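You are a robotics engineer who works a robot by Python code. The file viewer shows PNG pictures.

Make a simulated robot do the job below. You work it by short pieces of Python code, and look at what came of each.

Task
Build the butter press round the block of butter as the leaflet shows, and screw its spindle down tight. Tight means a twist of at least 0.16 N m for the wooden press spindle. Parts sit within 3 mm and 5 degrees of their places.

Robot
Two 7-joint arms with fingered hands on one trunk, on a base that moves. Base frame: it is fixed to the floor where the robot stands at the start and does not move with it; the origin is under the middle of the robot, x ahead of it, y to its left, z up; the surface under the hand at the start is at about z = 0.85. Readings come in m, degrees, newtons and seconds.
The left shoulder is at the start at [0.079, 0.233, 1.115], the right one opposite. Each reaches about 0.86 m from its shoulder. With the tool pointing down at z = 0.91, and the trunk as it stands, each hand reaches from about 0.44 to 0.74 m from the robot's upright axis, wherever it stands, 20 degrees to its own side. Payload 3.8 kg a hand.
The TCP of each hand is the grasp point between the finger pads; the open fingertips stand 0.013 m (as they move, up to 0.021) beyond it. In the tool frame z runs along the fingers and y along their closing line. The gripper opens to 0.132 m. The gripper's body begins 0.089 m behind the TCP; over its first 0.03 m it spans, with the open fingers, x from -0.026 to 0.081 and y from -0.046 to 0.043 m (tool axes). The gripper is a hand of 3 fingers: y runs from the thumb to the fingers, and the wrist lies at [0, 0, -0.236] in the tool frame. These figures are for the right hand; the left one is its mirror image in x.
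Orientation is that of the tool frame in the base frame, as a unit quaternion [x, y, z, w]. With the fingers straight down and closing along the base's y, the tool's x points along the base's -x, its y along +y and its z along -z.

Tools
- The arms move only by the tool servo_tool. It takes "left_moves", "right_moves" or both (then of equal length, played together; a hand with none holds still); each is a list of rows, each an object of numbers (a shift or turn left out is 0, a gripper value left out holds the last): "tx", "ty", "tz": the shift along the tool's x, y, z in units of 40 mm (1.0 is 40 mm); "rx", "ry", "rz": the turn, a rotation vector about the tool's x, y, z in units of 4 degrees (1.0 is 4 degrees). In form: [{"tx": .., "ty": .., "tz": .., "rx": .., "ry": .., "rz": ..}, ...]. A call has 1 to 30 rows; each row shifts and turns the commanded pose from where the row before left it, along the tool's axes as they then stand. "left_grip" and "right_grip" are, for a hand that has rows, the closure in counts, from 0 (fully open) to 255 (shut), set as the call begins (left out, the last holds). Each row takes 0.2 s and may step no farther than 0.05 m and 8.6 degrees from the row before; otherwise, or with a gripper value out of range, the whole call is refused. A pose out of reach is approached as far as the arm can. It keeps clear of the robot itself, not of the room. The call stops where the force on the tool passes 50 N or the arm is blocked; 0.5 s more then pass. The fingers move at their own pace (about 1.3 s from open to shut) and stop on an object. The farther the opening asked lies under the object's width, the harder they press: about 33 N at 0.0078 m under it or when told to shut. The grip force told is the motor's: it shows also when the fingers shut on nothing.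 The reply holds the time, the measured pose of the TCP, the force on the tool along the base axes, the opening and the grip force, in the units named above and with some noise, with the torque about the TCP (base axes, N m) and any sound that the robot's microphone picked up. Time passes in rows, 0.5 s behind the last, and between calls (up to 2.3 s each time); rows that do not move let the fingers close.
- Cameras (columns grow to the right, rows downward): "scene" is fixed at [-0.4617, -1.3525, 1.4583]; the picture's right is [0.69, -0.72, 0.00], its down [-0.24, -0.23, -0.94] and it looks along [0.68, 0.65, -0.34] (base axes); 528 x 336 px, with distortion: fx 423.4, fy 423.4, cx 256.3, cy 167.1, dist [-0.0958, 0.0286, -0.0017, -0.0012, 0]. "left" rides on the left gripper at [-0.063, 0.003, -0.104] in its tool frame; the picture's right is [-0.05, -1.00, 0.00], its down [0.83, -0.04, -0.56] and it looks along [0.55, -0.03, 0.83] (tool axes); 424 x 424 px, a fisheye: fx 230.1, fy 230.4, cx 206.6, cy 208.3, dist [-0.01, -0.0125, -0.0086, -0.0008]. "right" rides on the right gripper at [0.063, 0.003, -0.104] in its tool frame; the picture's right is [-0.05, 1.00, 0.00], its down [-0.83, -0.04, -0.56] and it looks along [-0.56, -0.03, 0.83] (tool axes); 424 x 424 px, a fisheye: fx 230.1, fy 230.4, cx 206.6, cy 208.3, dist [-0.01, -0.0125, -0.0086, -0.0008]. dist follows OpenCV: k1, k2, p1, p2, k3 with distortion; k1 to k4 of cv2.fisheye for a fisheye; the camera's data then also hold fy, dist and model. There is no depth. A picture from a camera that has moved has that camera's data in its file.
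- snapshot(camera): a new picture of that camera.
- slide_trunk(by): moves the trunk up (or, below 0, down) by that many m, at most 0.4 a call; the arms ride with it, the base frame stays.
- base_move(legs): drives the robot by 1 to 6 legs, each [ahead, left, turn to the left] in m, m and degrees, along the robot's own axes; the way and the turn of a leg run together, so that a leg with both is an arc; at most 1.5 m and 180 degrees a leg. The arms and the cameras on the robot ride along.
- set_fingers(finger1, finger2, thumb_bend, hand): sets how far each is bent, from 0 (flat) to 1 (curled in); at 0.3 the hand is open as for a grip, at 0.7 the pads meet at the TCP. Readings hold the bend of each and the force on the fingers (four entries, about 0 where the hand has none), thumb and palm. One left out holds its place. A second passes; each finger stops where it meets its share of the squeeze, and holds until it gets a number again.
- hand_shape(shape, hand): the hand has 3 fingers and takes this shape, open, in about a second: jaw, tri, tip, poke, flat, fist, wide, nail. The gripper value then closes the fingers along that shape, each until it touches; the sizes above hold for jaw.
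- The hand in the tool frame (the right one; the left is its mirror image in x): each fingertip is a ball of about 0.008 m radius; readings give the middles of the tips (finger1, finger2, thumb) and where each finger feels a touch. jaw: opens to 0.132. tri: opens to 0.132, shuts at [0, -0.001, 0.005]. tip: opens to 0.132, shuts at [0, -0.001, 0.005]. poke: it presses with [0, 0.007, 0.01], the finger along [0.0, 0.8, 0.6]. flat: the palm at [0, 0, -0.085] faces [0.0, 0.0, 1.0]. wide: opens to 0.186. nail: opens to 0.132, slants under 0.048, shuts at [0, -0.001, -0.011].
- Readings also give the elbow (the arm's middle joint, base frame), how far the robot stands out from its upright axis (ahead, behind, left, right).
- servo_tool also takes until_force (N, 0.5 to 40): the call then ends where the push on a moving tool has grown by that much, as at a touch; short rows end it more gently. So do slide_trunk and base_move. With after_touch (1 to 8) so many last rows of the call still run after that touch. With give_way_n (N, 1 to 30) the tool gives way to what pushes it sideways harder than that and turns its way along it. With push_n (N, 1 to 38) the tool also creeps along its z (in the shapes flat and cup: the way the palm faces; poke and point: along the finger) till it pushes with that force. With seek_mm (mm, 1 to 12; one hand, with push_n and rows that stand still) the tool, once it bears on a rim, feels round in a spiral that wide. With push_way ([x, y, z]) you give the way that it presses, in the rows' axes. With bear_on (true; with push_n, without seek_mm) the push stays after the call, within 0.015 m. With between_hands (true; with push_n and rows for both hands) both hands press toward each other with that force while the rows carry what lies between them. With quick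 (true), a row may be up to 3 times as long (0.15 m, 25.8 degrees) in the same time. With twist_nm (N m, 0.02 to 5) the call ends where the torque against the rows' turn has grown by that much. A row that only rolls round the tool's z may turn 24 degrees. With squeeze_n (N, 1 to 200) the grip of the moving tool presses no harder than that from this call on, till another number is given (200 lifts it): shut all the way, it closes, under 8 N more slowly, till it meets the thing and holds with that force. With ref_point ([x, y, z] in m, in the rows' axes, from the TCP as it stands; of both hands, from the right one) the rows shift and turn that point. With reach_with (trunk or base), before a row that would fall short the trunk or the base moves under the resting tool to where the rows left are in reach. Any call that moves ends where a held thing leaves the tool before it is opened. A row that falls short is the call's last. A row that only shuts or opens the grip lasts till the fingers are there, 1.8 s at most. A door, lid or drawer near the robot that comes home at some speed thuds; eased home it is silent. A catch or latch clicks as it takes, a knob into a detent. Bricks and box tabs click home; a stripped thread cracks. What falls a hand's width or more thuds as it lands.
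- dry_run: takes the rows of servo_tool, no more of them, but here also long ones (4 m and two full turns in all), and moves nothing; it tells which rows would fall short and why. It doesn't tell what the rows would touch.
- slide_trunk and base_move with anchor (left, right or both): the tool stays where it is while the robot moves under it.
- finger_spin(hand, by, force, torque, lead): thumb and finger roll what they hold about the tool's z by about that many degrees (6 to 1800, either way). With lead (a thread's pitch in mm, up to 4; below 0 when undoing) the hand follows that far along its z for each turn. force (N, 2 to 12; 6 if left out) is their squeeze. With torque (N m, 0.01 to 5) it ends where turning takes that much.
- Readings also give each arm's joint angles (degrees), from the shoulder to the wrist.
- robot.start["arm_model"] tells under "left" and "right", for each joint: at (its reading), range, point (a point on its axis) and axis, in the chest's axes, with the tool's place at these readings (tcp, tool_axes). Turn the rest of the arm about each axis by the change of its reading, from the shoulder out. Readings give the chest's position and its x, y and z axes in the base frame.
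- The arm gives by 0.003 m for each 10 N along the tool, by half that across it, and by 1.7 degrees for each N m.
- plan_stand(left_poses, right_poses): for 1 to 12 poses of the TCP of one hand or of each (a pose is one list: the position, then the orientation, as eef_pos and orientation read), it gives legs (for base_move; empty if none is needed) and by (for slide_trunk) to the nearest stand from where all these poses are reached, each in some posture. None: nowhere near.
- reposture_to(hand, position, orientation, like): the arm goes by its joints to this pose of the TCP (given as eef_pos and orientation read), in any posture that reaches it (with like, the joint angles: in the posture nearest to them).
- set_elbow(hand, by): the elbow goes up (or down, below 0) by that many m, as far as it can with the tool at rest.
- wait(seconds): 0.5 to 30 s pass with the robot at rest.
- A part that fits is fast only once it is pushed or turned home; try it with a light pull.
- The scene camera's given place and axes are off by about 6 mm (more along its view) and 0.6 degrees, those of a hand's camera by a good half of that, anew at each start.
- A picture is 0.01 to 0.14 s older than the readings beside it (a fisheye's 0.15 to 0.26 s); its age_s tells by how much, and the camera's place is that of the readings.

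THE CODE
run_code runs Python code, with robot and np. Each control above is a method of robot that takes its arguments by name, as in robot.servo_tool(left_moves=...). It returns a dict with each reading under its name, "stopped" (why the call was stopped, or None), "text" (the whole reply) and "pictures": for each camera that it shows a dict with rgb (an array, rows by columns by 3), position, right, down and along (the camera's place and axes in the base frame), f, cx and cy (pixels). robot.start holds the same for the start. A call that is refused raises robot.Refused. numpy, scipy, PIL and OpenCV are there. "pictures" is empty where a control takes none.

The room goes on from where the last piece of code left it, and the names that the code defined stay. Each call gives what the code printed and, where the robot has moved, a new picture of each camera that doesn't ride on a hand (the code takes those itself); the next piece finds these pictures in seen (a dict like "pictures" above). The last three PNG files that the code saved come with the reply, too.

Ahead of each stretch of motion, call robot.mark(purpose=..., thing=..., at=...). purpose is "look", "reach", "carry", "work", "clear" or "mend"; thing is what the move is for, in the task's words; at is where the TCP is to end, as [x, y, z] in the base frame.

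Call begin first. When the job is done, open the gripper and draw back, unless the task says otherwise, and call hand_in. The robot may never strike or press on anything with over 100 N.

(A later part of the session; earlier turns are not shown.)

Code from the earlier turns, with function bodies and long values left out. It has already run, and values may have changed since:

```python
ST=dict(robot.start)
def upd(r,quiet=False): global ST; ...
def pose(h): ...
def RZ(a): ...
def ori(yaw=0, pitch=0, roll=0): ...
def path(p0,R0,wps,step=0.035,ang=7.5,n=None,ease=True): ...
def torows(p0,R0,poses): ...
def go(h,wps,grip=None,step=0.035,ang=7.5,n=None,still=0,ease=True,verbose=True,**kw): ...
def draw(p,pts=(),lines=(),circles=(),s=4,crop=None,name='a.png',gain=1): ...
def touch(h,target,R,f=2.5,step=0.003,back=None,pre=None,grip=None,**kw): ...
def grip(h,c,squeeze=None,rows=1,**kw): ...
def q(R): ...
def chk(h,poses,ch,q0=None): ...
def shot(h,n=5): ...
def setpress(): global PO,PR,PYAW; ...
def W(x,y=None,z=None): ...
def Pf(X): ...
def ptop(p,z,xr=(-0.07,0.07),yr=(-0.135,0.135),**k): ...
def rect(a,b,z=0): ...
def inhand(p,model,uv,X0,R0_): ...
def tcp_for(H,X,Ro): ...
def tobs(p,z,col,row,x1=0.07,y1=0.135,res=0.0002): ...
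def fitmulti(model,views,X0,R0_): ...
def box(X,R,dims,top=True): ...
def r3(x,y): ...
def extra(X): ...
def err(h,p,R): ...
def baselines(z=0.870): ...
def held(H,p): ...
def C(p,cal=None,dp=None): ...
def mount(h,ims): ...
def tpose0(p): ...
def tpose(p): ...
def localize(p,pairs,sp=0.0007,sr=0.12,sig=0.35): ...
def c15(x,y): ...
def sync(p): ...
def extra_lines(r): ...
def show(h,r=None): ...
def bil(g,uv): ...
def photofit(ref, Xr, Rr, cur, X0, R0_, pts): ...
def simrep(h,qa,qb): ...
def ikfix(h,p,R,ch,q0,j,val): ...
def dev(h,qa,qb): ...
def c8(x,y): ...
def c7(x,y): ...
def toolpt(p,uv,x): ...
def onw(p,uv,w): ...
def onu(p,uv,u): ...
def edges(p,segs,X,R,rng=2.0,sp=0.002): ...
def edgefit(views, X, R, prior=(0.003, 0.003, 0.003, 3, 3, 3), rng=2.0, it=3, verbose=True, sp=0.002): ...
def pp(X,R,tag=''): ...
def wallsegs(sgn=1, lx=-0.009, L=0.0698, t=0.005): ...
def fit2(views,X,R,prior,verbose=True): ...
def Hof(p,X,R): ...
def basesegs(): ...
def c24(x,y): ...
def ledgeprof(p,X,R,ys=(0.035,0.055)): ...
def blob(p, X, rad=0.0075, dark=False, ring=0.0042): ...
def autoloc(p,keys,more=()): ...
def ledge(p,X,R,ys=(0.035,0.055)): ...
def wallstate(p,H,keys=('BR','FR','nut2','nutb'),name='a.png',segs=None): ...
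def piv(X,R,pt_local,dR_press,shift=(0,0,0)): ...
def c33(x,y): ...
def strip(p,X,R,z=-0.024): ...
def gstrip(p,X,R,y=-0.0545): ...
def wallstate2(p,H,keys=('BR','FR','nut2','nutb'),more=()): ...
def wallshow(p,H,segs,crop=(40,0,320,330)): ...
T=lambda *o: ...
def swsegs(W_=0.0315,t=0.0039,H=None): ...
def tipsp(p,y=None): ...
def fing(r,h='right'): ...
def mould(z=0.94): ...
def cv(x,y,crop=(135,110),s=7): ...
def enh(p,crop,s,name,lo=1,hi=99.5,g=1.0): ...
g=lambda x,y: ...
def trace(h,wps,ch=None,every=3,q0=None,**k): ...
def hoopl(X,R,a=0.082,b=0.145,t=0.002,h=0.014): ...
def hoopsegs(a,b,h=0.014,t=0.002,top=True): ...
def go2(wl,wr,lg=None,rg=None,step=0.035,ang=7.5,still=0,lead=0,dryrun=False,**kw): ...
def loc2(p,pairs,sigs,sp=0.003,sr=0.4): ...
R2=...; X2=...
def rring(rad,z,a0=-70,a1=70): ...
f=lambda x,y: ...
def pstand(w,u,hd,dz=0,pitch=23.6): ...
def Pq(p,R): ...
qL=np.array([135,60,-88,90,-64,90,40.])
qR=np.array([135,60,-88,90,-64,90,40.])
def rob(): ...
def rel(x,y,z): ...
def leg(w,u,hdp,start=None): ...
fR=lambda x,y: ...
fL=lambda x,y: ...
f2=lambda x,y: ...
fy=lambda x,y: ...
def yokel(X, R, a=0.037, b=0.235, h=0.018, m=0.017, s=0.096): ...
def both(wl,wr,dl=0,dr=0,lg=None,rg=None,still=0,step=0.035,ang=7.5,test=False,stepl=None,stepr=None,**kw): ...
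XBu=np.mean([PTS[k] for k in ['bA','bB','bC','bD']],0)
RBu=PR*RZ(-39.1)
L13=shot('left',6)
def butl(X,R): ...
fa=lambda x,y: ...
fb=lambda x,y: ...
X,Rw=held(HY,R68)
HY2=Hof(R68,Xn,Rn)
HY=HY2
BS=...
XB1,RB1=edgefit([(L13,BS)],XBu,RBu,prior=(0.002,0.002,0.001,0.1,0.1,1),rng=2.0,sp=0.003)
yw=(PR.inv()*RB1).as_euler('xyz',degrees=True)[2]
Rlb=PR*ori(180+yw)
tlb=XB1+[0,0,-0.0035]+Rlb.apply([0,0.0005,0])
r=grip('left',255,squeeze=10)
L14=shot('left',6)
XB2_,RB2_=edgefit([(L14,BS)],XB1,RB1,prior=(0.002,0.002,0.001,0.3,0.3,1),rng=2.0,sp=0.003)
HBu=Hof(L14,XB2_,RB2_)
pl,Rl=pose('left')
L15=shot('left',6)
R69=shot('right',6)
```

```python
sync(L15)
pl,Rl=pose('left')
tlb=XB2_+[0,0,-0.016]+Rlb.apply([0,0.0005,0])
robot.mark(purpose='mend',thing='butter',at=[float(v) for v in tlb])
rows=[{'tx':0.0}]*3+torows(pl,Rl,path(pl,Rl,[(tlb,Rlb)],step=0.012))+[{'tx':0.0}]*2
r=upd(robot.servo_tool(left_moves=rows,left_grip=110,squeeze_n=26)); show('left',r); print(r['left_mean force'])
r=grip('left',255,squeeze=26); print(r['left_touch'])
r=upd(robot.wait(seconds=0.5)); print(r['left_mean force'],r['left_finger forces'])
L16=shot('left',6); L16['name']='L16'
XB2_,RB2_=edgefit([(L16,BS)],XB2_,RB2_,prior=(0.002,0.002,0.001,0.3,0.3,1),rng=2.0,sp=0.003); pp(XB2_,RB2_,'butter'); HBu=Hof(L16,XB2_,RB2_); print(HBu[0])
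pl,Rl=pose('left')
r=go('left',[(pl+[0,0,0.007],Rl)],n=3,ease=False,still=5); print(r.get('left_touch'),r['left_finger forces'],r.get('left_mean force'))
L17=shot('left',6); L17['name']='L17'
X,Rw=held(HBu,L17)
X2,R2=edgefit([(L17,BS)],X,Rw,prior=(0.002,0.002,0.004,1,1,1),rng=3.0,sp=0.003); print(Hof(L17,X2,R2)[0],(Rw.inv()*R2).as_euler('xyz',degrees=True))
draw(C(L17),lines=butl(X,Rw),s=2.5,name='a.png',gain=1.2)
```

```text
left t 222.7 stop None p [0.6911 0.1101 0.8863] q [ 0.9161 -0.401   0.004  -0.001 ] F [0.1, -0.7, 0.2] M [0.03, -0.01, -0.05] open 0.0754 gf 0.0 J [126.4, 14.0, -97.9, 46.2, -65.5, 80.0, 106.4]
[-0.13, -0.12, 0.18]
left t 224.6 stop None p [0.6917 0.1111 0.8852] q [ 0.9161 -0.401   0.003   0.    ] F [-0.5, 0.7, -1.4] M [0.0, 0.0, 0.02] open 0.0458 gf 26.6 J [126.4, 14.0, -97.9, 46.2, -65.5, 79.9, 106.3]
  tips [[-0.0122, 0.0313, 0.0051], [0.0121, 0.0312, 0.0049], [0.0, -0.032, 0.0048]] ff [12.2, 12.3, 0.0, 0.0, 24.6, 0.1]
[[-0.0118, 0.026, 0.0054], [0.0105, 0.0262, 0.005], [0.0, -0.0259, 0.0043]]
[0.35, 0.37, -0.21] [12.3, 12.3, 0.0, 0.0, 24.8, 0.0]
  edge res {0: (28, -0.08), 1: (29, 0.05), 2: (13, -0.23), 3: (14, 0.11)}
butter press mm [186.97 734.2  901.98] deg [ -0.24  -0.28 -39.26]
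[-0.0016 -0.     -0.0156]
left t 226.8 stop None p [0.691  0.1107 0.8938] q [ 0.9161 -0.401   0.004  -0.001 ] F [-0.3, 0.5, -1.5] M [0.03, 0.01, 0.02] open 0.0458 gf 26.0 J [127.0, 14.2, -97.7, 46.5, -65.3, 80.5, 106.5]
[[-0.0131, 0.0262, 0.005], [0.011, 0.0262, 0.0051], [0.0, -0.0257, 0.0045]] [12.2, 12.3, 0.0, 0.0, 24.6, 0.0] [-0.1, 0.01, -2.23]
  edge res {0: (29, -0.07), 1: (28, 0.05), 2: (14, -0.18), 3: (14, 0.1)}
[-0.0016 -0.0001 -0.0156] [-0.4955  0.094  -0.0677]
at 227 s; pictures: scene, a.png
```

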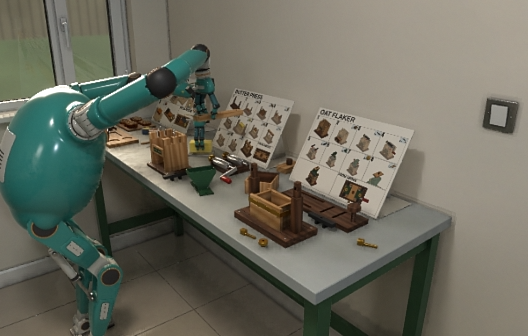

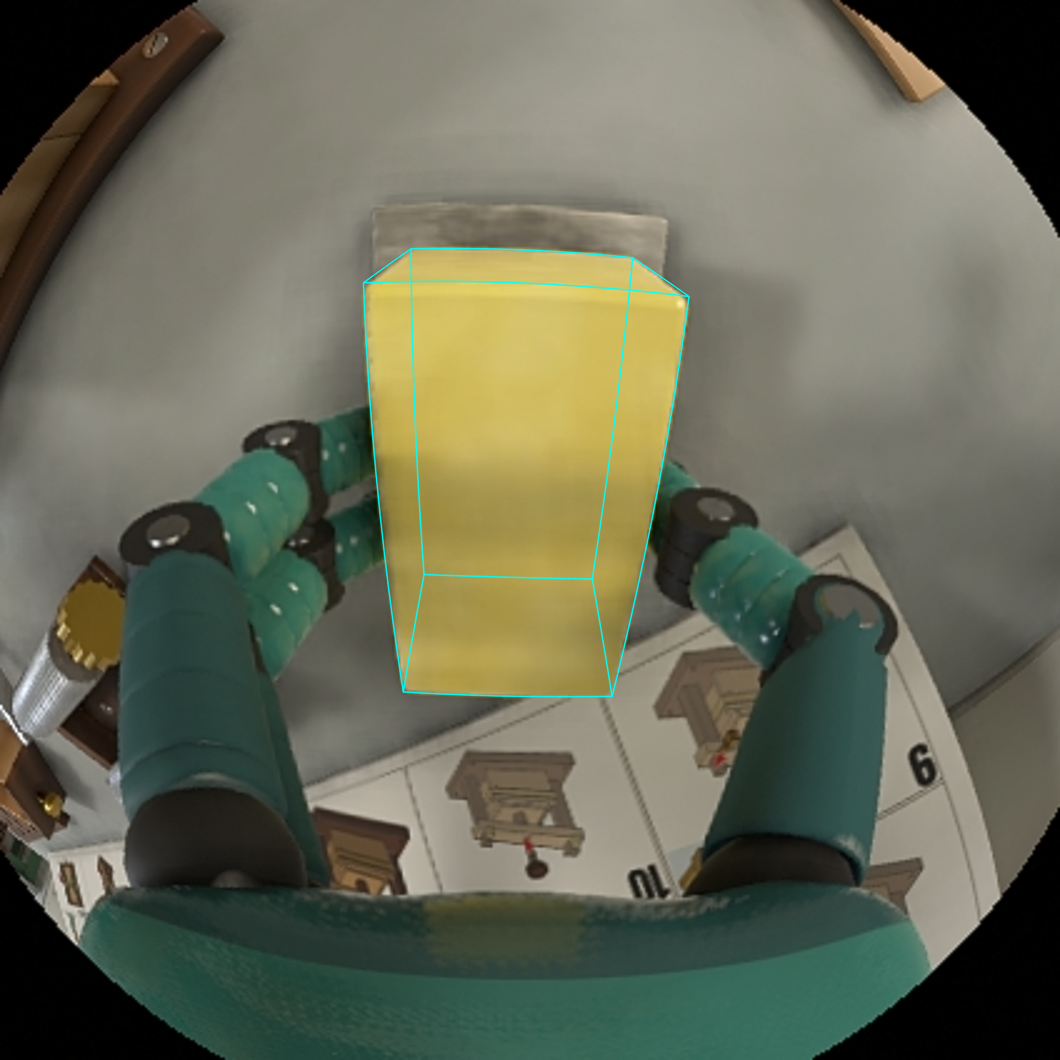

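```python
sc=robot.snapshot(camera='scene')['pictures']['scene']; sc['h']='scene'
o,Rb,hb=rob()
def ring(rad,z): 
    a=np.radians(np.linspace(-90,60,31)+hb); return np.stack([o[0]+rad*np.cos(a),o[1]+rad*np.sin(a),np.full_like(a,z)],1)
L=[(ring(0.17,z),(255,255,0)) for z in(0.75,0.85,0.95)]+[(ring(0.21,z),(255,0,0)) for z in(0.75,0.85,0.95)]
draw(C(sc),lines=L,s=6,crop=(20,90,170,260),name='a.png',gain=1.3)
def simdrive(lg,pts,n=6):
    x,y,h=ST['robot x, y, heading']
    for s in np.linspace(0,1,n):
        th=np.radians(lg[2])*s
        A=np.eye(2) if abs(th)<1e-5 else np.array([[np.sin(th),-(1-np.cos(th))],[1-np.cos(th),np.sin(th)]])/th
        d=RZ(h).apply(np.r_[A@np.array(lg[:2])*s,0]); o=np.array([x,y,0])+d; R=RZ(h+lg[2]*s)
        print(np.round(Pf(o)[:2],3),[np.round(Pf(o+R.apply([a,b,0]))[:2],3).tolist() for a,b in pts])
lg=leg(-0.39,0.27,-20); print(lg); simdrive(lg,[(0.55,-0.03),(0.49,-0.32),(0.66,-0.29)])
ch=pstand(-0.39,0.27,-20)
chk('left',[Pq(W(0.365,0.331,0.888),PR*ori(186.7)),Pq(W(0.365,0.331,0.888),PR*ori(186.7,-8)),Pq(W(0,0,0.95),PR*ori(90))],ch,qL)
chk('right',[Pq(W(0,-0.05,0.995),PR*ori(90,8)),Pq(W(0.133,-0.243,0.86),PR*ori(90)),Pq(W(0.185,-0.15,0.91),PR*ori(90)),Pq(W(-0.04,-0.097,1.005),PR*ori(0)),Pq(W(-0.04,-0.097,1.005),PR*ori(180)),Pq(W(-0.098,0.013,0.86),PR*ori(90))],ch,qR)
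```

```text
[0.09930264432736943, -0.5591828150154864, -19.526506094038318]
[-0.388  0.835] [[0.161, 0.801], [0.099, 0.511], [0.269, 0.54]]
[-0.373  0.723] [[0.173, 0.651], [0.091, 0.366], [0.263, 0.383]]
[-0.366  0.609] [[0.174, 0.5], [0.073, 0.222], [0.245, 0.227]]
[-0.366  0.496] [[0.165, 0.35], [0.045, 0.079], [0.218, 0.073]]
[-0.374  0.382] [[0.146, 0.201], [0.008, -0.061], [0.179, -0.079]]
[-0.39  0.27] [[0.117, 0.054], [-0.039, -0.198], [0.131, -0.228]]
left [ 0.809 -0.313  0.888] [114.  46. -98.  31. -67.  85. 124.] err 0.0000 0.0 margin 29 elbow [ 0.55 -0.16  1.14]
left [ 0.809 -0.313  0.888] [115.  55. -98.  52. -76.  75. 137.] err 0.0000 0.0 margin 35 elbow [ 0.55 -0.12  1.16]
left [ 0.402 -0.591  0.95 ] [134.  22. -90.  77. -66.  81.  99.] err 0.0000 0.0 margin 34 elbow [ 0.46 -0.3   1.22]
right [ 0.395 -0.64   0.995] [128.  73. -89. 105. -63.  83.  37.] err 0.0000 0.0 margin 32 elbow [ 0.12 -0.8   1.23]
right [ 0.5  -0.85  0.86] [111.  53. -94.  48. -72.  81.  -3.] err 0.0000 0.0 margin 34 elbow [ 0.22 -0.77  1.14]
right [ 0.565 -0.765  0.91 ] [119.  40. -97.  38. -69.  86.   2.] err 0.0000 0.0 margin 29 elbow [ 0.27 -0.71  1.16]
right [ 0.349 -0.681  1.005] [134.  81. -94. 112. -67.  87. 127.] err 0.0000 0.0 margin 28 elbow [ 0.08 -0.8   1.25]
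right [ 0.349 -0.681  1.005] [131.  81. -90. 112. -67.  88. -52.] err 0.0000 0.0 margin 27 elbow [ 0.08 -0.81  1.24]
right [ 0.307 -0.564  0.86 ] [116.  68. -92. 134. -88.  73.  70.] err 0.0000 0.0 margin 10 elbow [ 0.15 -0.8   1.18]
at 227 s; pictures: a.png
```

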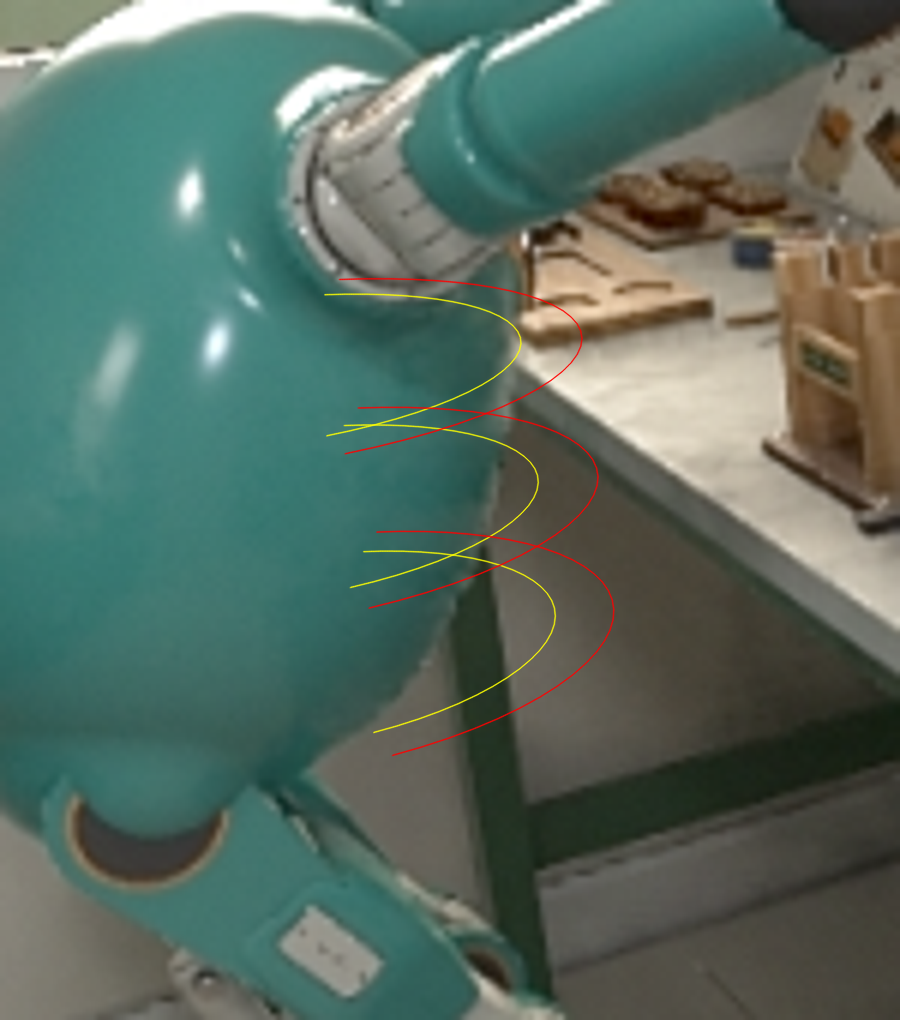

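```python
pl,Rl=pose('left'); hd=rob()[2]
robot.mark(purpose='carry',thing='butter',at=[float(v) for v in W(0,0,0.956)])
r=go('left',[(pl+[0,0,0.04],Rl),(rel(0.555,-0.04,1.0),ori(hd+110))],step=0.018,ang=5,grip=255,squeeze_n=200,still=2)
print(r.get('left_touch'),r['left_finger forces'],r.get('left_mean force'))
L18=shot('left',4); L18['name']='L18'
X,Rw=held(HBu,L18)
X2,R2=edgefit([(L18,BS)],X,Rw,prior=(0.002,0.002,0.004,1,1,1),rng=3.0,sp=0.003); H2=Hof(L18,X2,R2); print(H2[0],(Rw.inv()*R2).as_euler('xyz',degrees=True))
if r['stopped'] is None and abs(H2[0][2]-HBu[0][2])<0.0015:
    lg=leg(-0.385,0.275,-20); print(lg)
    r=upd(robot.base_move(legs=[lg])); print(r['stopped'],ST['robot x, y, heading'],Pf(rob()[0]),extra_lines(r)); show('right',r); show('left',r)
L19=shot('left',6); L19['name']='L19'; R70=shot('right',6); R70['name']='R70'
X,Rw=held(HBu,L19)
draw(C(L19),lines=butl(X,Rw)+[(l,(255,255,0)) for l in mould(0.94)],s=2.5,name='a.png',gain=1.2)
X,Rw=held(HY,R70); draw(C(R70),lines=yokel(X,Rw,a=0.036),s=2.5,name='b.png',gain=1.2)
```

```text
left t 229.3 stop None p [0.6756 0.1701 1.0003] q [ 0.7767 -0.6298 -0.005   0.002 ] F [0.3, 0.6, -2.2] M [-0.02, -0.01, 0.03] open 0.0461 gf 32.7 J [133.9, 29.6, -91.1, 63.1, -64.4, 88.9, 80.1]
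[[-0.0122, 0.0262, 0.0046], [0.011, 0.0256, 0.0054], [-0.0003, -0.0256, 0.0037]] [16.6, 16.3, 0.0, 0.1, 32.9, 0.0] [-0.55, 0.35, -1.96]
  edge res {0: (28, -0.14), 1: (26, 0.18), 2: (14, -0.23), 3: (14, 0.17)}
[-0.0017  0.0005 -0.0157] [ 0.2544 -0.0979 -0.0108]
[0.10335405185308871, -0.5533456186309406, -19.526506094038318]
None [0.062, -0.2601, -28.0] [-0.3823  0.2804  0.    ] []
right t 234.7 stop None p [ 0.3421 -0.7695  1.0835] q [ 0.1559  0.9855 -0.013   0.066 ] F [0.4, -0.5, 0.3] M [0.03, 0.02, 0.0] open 0.0314 gf 27.9 J [144.1, 90.4, -98.2, 101.8, -67.6, 92.8, 119.7]
left t 234.7 stop None p [ 0.5292 -0.5547  1.    ] q [-0.6559  0.7548  0.006  -0.001 ] F [0.2, -0.7, -2.0] M [0.0, 0.01, -0.02] open 0.0461 gf 32.8 J [134.0, 29.6, -91.2, 63.0, -64.3, 89.0, 80.2]
at 235 s; pictures: scene, a.png, b.png
```

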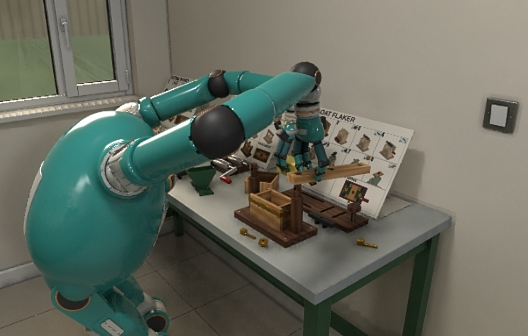

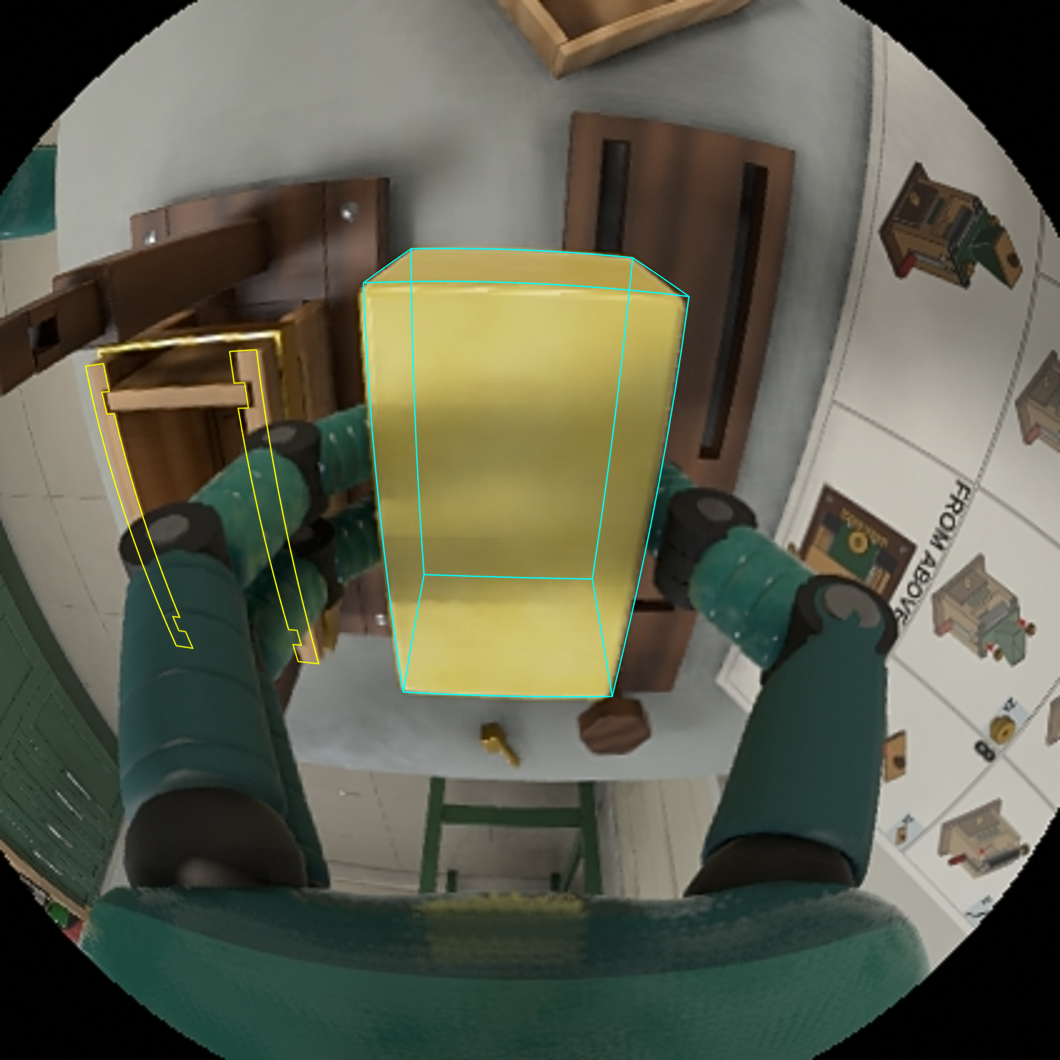

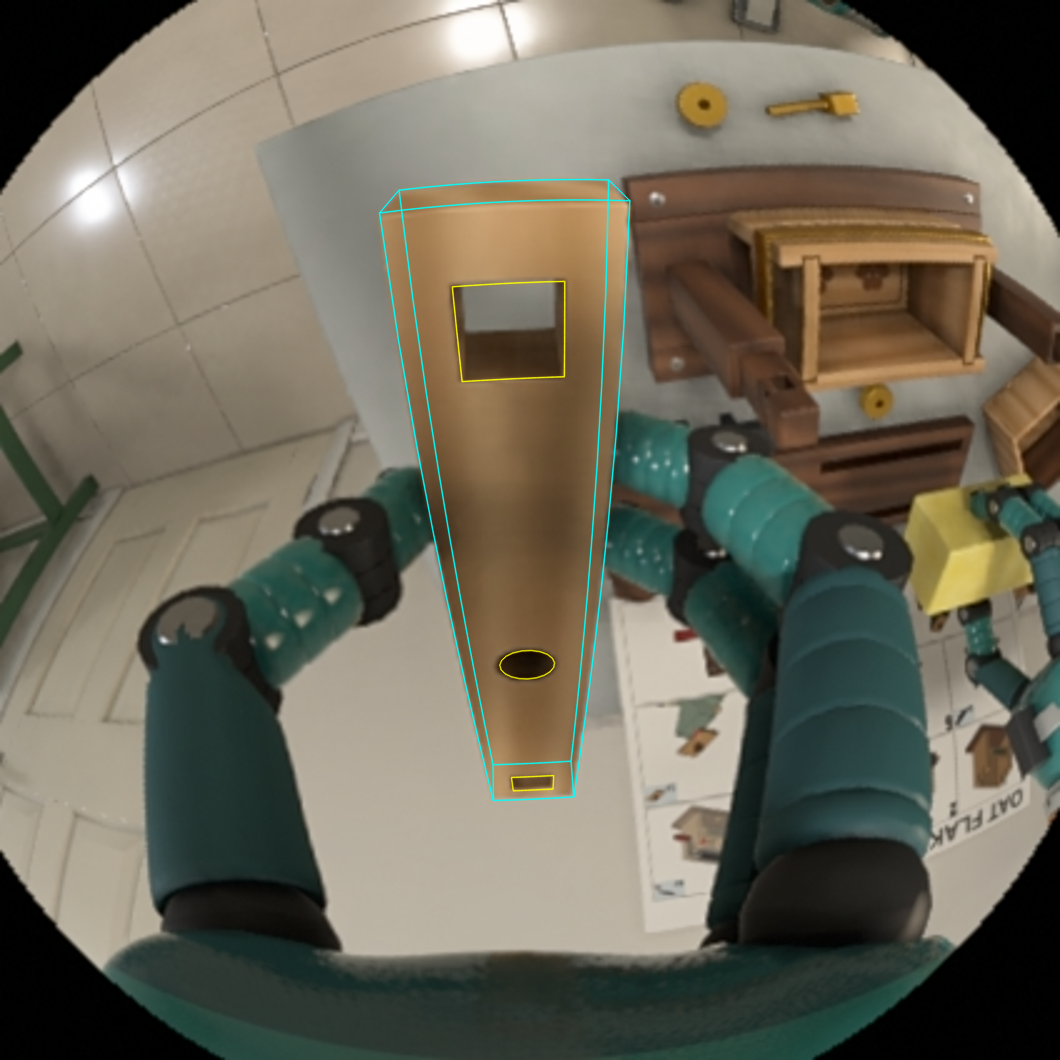

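```python
HBu=H2
tb,Rb_=tcp_for(HBu,W(0.0003,0.0003,0.9945),PR*RZ(-90))
print(Pf(tb),(PR.inv()*Rb_).as_euler('zyx',degrees=True),(PR.inv()*pose('left')[1]).as_euler('zyx',degrees=True))
robot.mark(purpose='carry',thing='butter',at=[float(v) for v in tb+[0,0,-0.023]])
r=go('left',[(W(0.06,0.012,0.998),Rb_),(tb+PR.apply([0.008,0,0.006]),Rb_),(tb,Rb_)],step=0.018,still=4); err('left',tb,Rb_)
L20=shot('left',6); L20['name']='L20'; R71=shot('right',6); R71['name']='R71'
autoloc(R71,['FR','FL','BR','nutb'])
X,Rw=held(HBu,L20); pp(X,Rw,'butter')
draw(C(L20),lines=butl(X,Rw)+[(l,(255,255,0)) for l in mould(0.94)],s=2.5,name='a.png',gain=1.2)
draw(C(R71),lines=butl(X,Rw)+[(l,(255,255,0)) for l in mould(0.94)],s=7,crop=(285,70,424,200),name='b.png',gain=1.2)
```

```text
[ 0.0008 -0.0014  0.9788] [  90.1563    0.1557 -179.9247] [  90.1023   -0.5934 -179.6346]
left t 237.4 stop None p [ 0.4011 -0.5922  0.978 ] q [-0.6569  0.7539 -0.003  -0.001 ] F [0.2, 0.0, -1.4] M [-0.02, 0.02, 0.04] open 0.0461 gf 32.7 J [137.3, 20.9, -89.6, 73.1, -64.0, 83.0, 98.5]
  err mm (press axes) [-1.5 -0.4 -0.8] deg [-0.39 -0.03  0.22]
localize [-0.18  0.01  0.35] [-0.05 -0.1  -0.07] res [ 0.3  0.2 -0.7 -0.  -0.1  0.2  0.  -0.4]
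butter press mm [ -0.87   0.28 993.1 ] deg [  0.01  -0.35 -89.91]
at 237 s; pictures: scene, a.png, b.png
```

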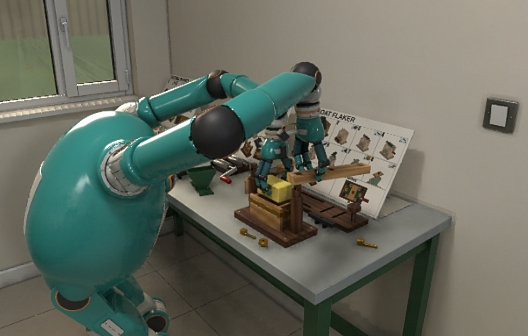

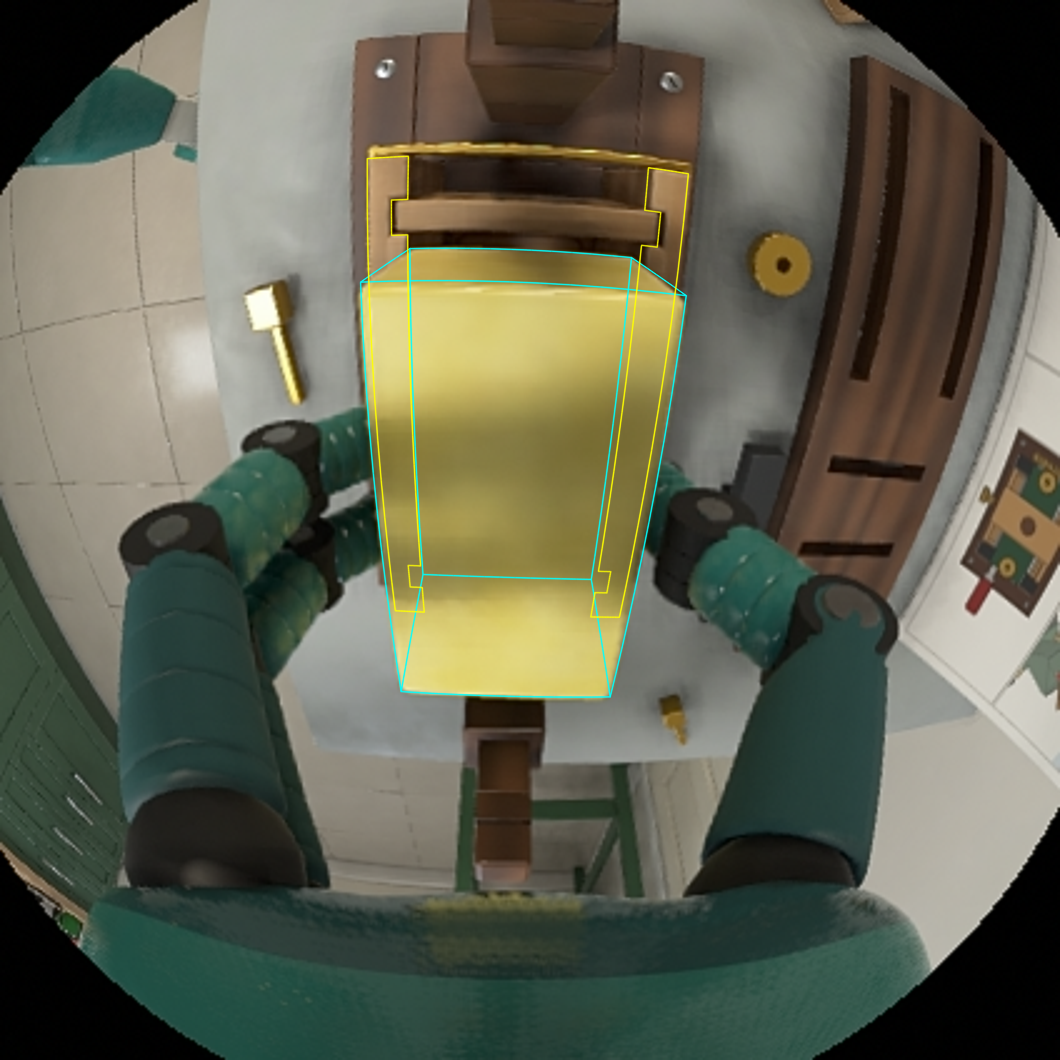

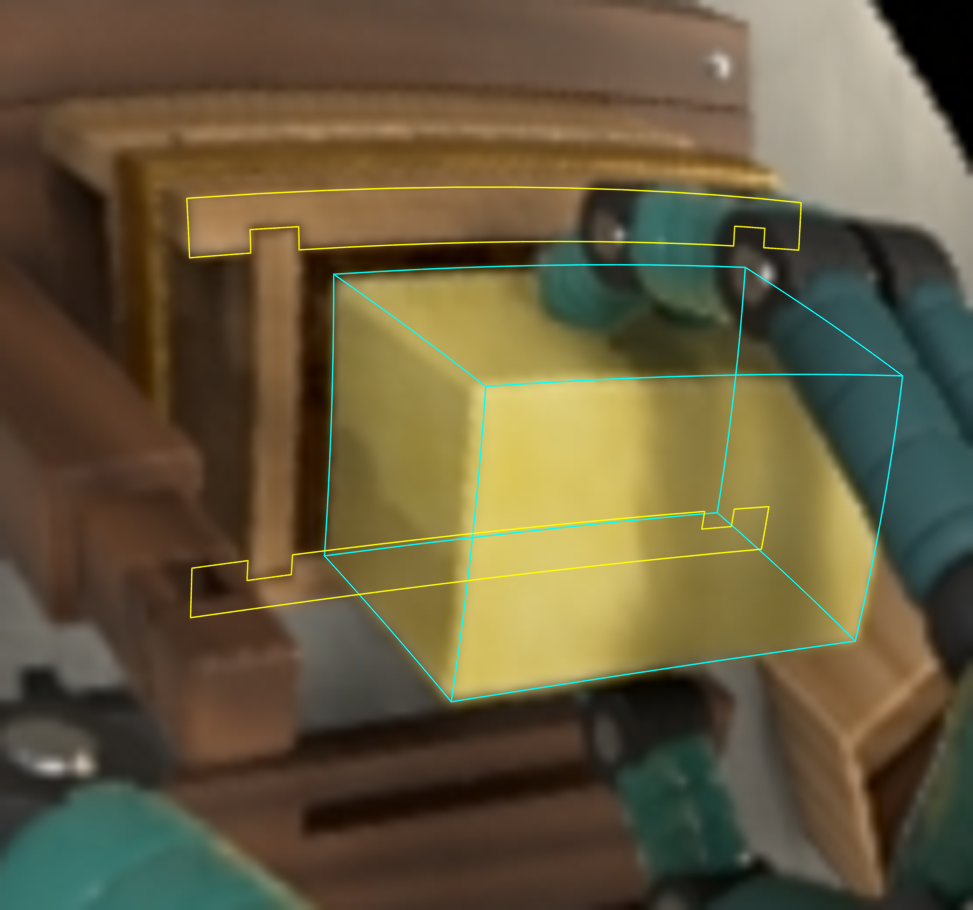

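```python
sync(L20); pl,Rl=pose('left')
pa=pl+PR.apply([0.001,0,-0.004]); tgt=pa.copy(); tgt[2]=0.9558
robot.mark(purpose='carry',thing='butter',at=[float(v) for v in tgt])
r=touch('left',tgt,Rl,f=4,step=0.005,pre=[(pa,Rl)]); print(r.get('left_touch'))
R72=shot('right',4); R72['name']='R72'; R72['dp']=R71['dp']
L21=shot('left',4); L21['name']='L21'
X,Rw=held(HBu,L21); pp(X,Rw,'butter')
draw(C(R72),lines=butl(X,Rw)+[(l,(255,255,0)) for l in mould(0.94)],s=7,crop=(285,70,424,200),name='b.png',gain=1.2)
draw(C(L21),lines=butl(X,Rw)+[(l,(255,255,0)) for l in mould(0.94)],s=2.5,name='a.png',gain=1.2)
```

```text
left t 238.9 stop None p [ 0.4025 -0.5931  0.957 ] q [-0.6569  0.7539 -0.003  -0.001 ] F [-0.7, -0.4, -1.4] M [0.02, -0.02, 0.01] open 0.0461 gf 33.1 J [135.6, 20.6, -90.7, 74.3, -65.4, 80.9, 99.2]
[[-0.0113, 0.0254, 0.0055], [0.0113, 0.0256, 0.0049], [0.0002, -0.026, 0.0038]]
butter press mm [  0.24  -0.8  972.  ] deg [  0.05  -0.36 -89.83]
at 239 s; pictures: scene, b.png, a.png
```

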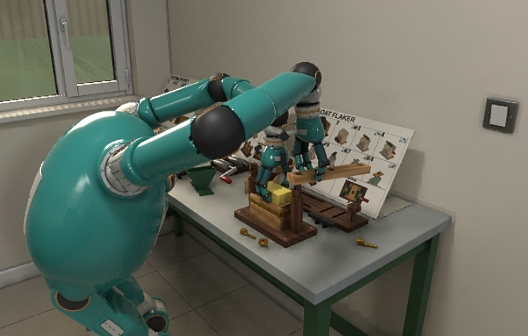

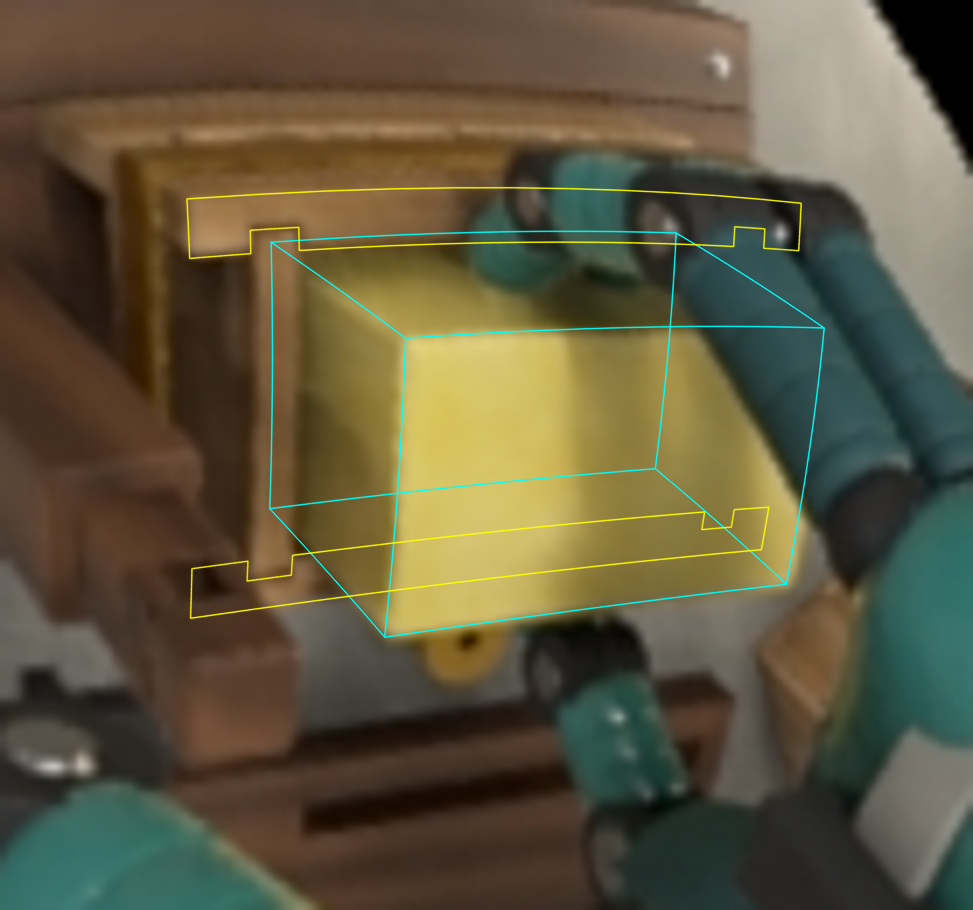

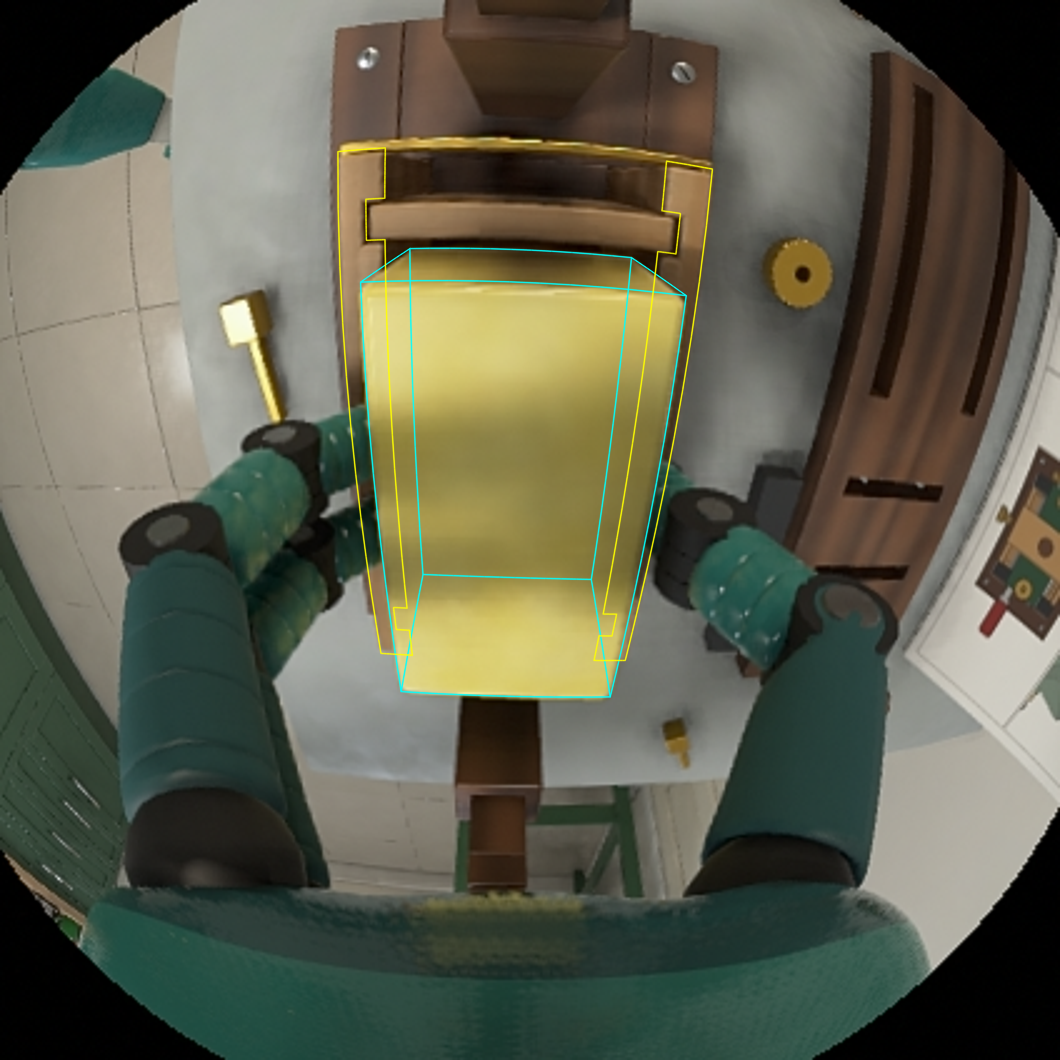

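```python
robot.mark(purpose='clear',thing='butter',at=[float(v) for v in pose('left')[0]])
r=grip('left',160,squeeze=8,rows=4)
L22=shot('left',6); L22['name']='L22'; R73=shot('right',6); R73['name']='R73'; R73['dp']=R71['dp']
draw(C(R73),lines=butl(W(0,0,0.922),PR*RZ(-90))[:1]+[(l,(255,255,0)) for l in mould(0.94)],s=7,crop=(285,70,424,200),name='b.png',gain=1.2)
draw(C(L22),lines=butl(W(0,0,0.922),PR*RZ(-90))[:1]+[(l,(255,255,0)) for l in mould(0.94)],s=2.5,name='a.png',gain=1.2)
```

```text
left t 240.0 stop None p [ 0.4026 -0.593   0.9569] q [-0.6569  0.7539 -0.003  -0.001 ] F [1.2, -0.3, 0.0] M [0.0, 0.01, 0.01] open 0.0486 gf 0.2 J [135.6, 20.6, -90.6, 74.2, -65.3, 81.0, 99.1]
  tips [[-0.0114, 0.0322, 0.0054], [0.0127, 0.0325, 0.005], [0.0003, -0.033, 0.004]] ff [0.0, 0.0, 0.1, 0.0, 0.0, 0.1]
at 240 s; pictures: scene, b.png, a.png
```

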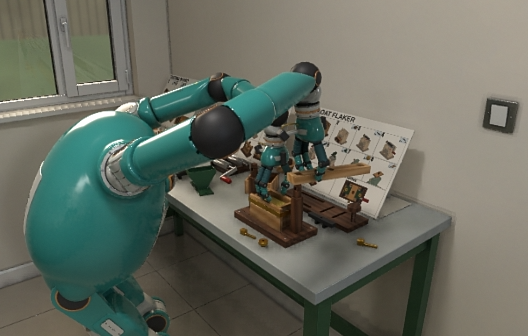

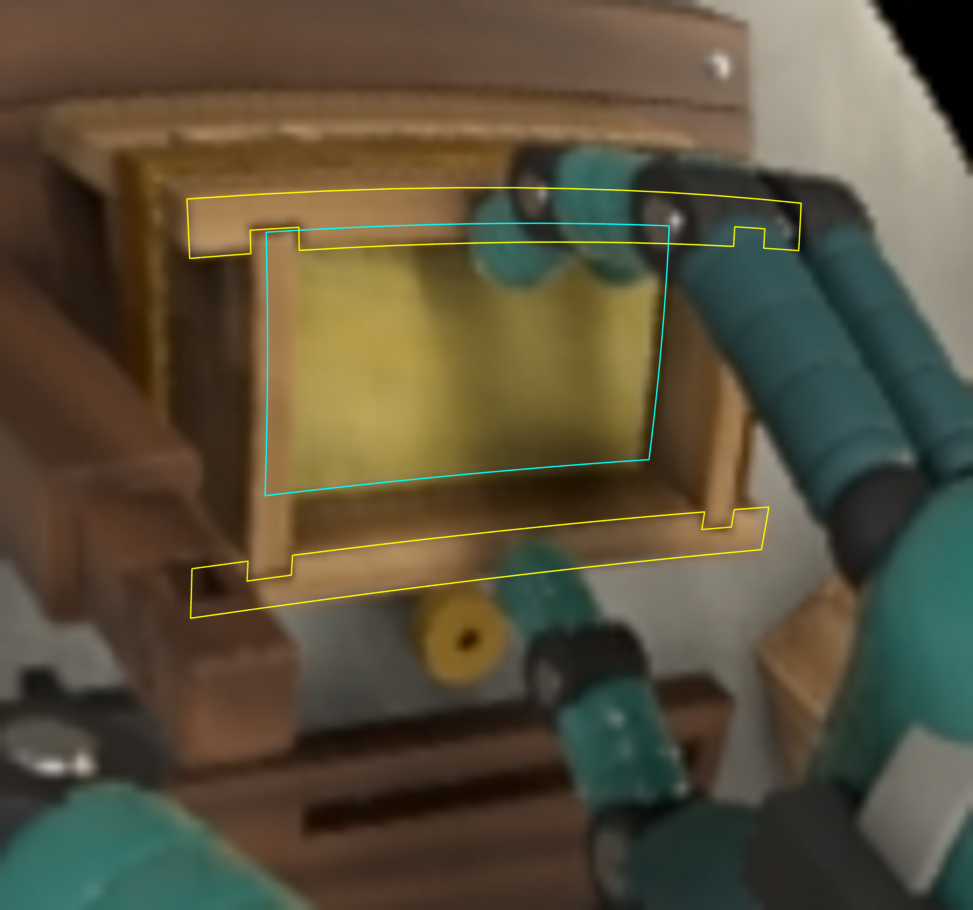

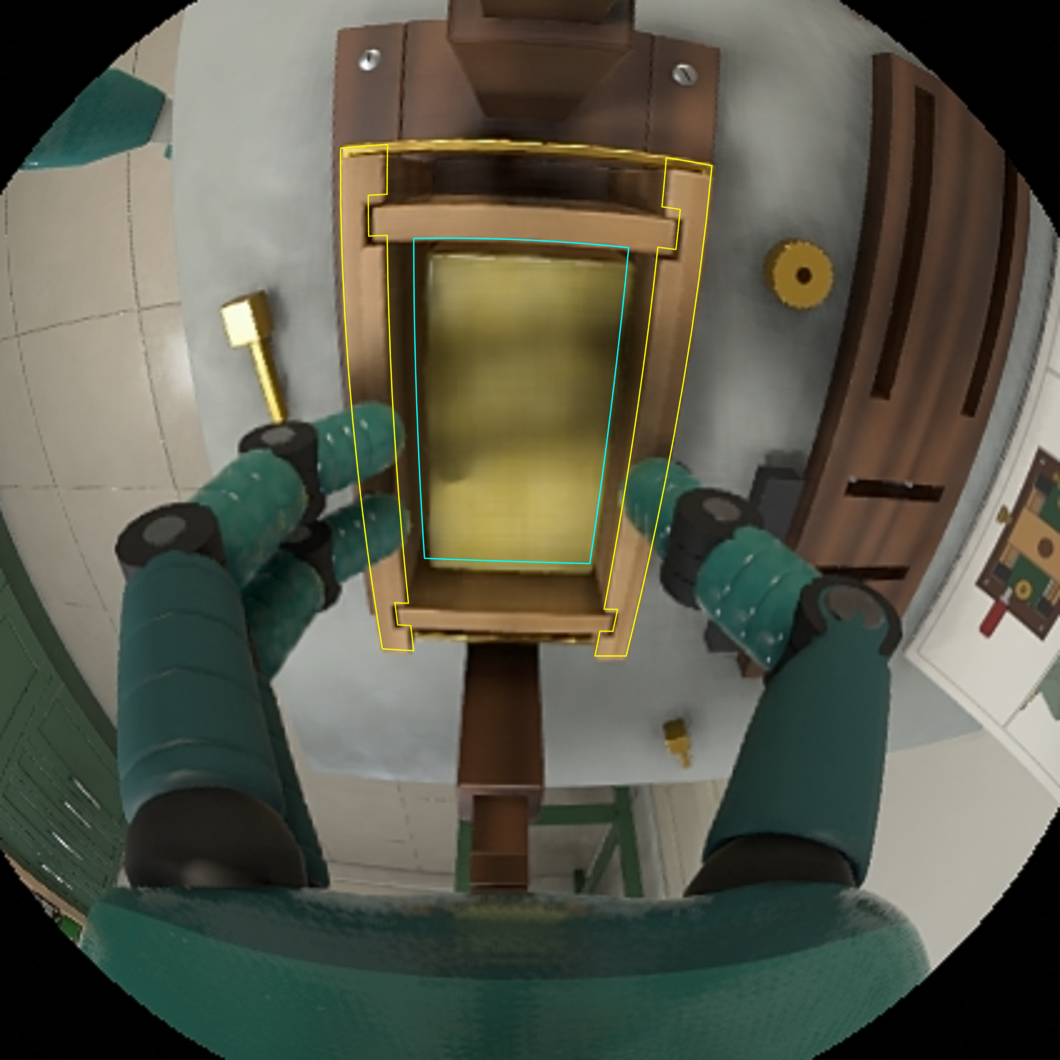

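```python
autoloc(L22,['FL','BL','nut2'])
c=C(L22)
enh(L22,(140,70,285,125),7,'a.png',g=0.7); enh(L22,(145,205,265,265),8,'b.png',g=0.7)
MS=[((s*0.0283,-0.0,0),(s*0.0283,0.046,0)) for s in(1,-1)]+[((-0.024,s*0.0508,0),(0.024,s*0.0508,0)) for s in (1,-1)]+[((s*0.0383,0.01,0),(s*0.0383,0.066,0)) for s in(1,-1)]
Xm,Rm=edgefit([(L22,MS)],W(0,0,0.94),PR,prior=(0.002,0.002,0.0003,0.05,0.05,0.3),rng=2.0); pp(Xm,Rm,'mould')
BT=[((-0.042,s*0.02565,0),(0.042,s*0.02565,0)) for s in(1,-1)]+[((s*0.04735,-0.02,0),(s*0.04735,0.02,0)) for s in(1,-1)]
Xb,Rb2=edgefit([(L22,BT),(R73,[BT[0],BT[3]])],W(0.002,-0.002,0.922),PR*RZ(-90),prior=(0.003,0.003,0.002,0.1,0.1,2),rng=2.0,sp=0.003); pp(Xb,Rb2,'butter')
draw(c,lines=butl(Xb,Rb2)[:1]+[(l,(255,255,0)) for l in mould(0.94)],s=4.5,crop=(125,50,300,275),name='c.png',gain=1.5)
```

```text
localize [ 0.04 -0.62 -0.6 ] [ 0.09 -0.01  0.01] res [-0.  -0.1  0.1 -0.1 -0.1  0. ]
  edge res {0: (20, -0.85), 1: (4, -0.21), 2: (25, -0.11), 3: (25, 0.26), 4: (29, 0.18), 5: (27, 0.24)}
mould press mm [  0.38  -0.97 940.28] deg [0.53 0.   0.28]
  edge res {0: (29, -0.3), 1: (11, 1.54), 2: (14, -0.01), 3: (14, -0.13)}
  edge res {0: (28, 0.12), 1: (13, 0.36)}
butter press mm [  1.09  -3.1  921.39] deg [  0.01   0.16 -90.17]
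at 240 s; pictures: a.png, b.png, c.png
```

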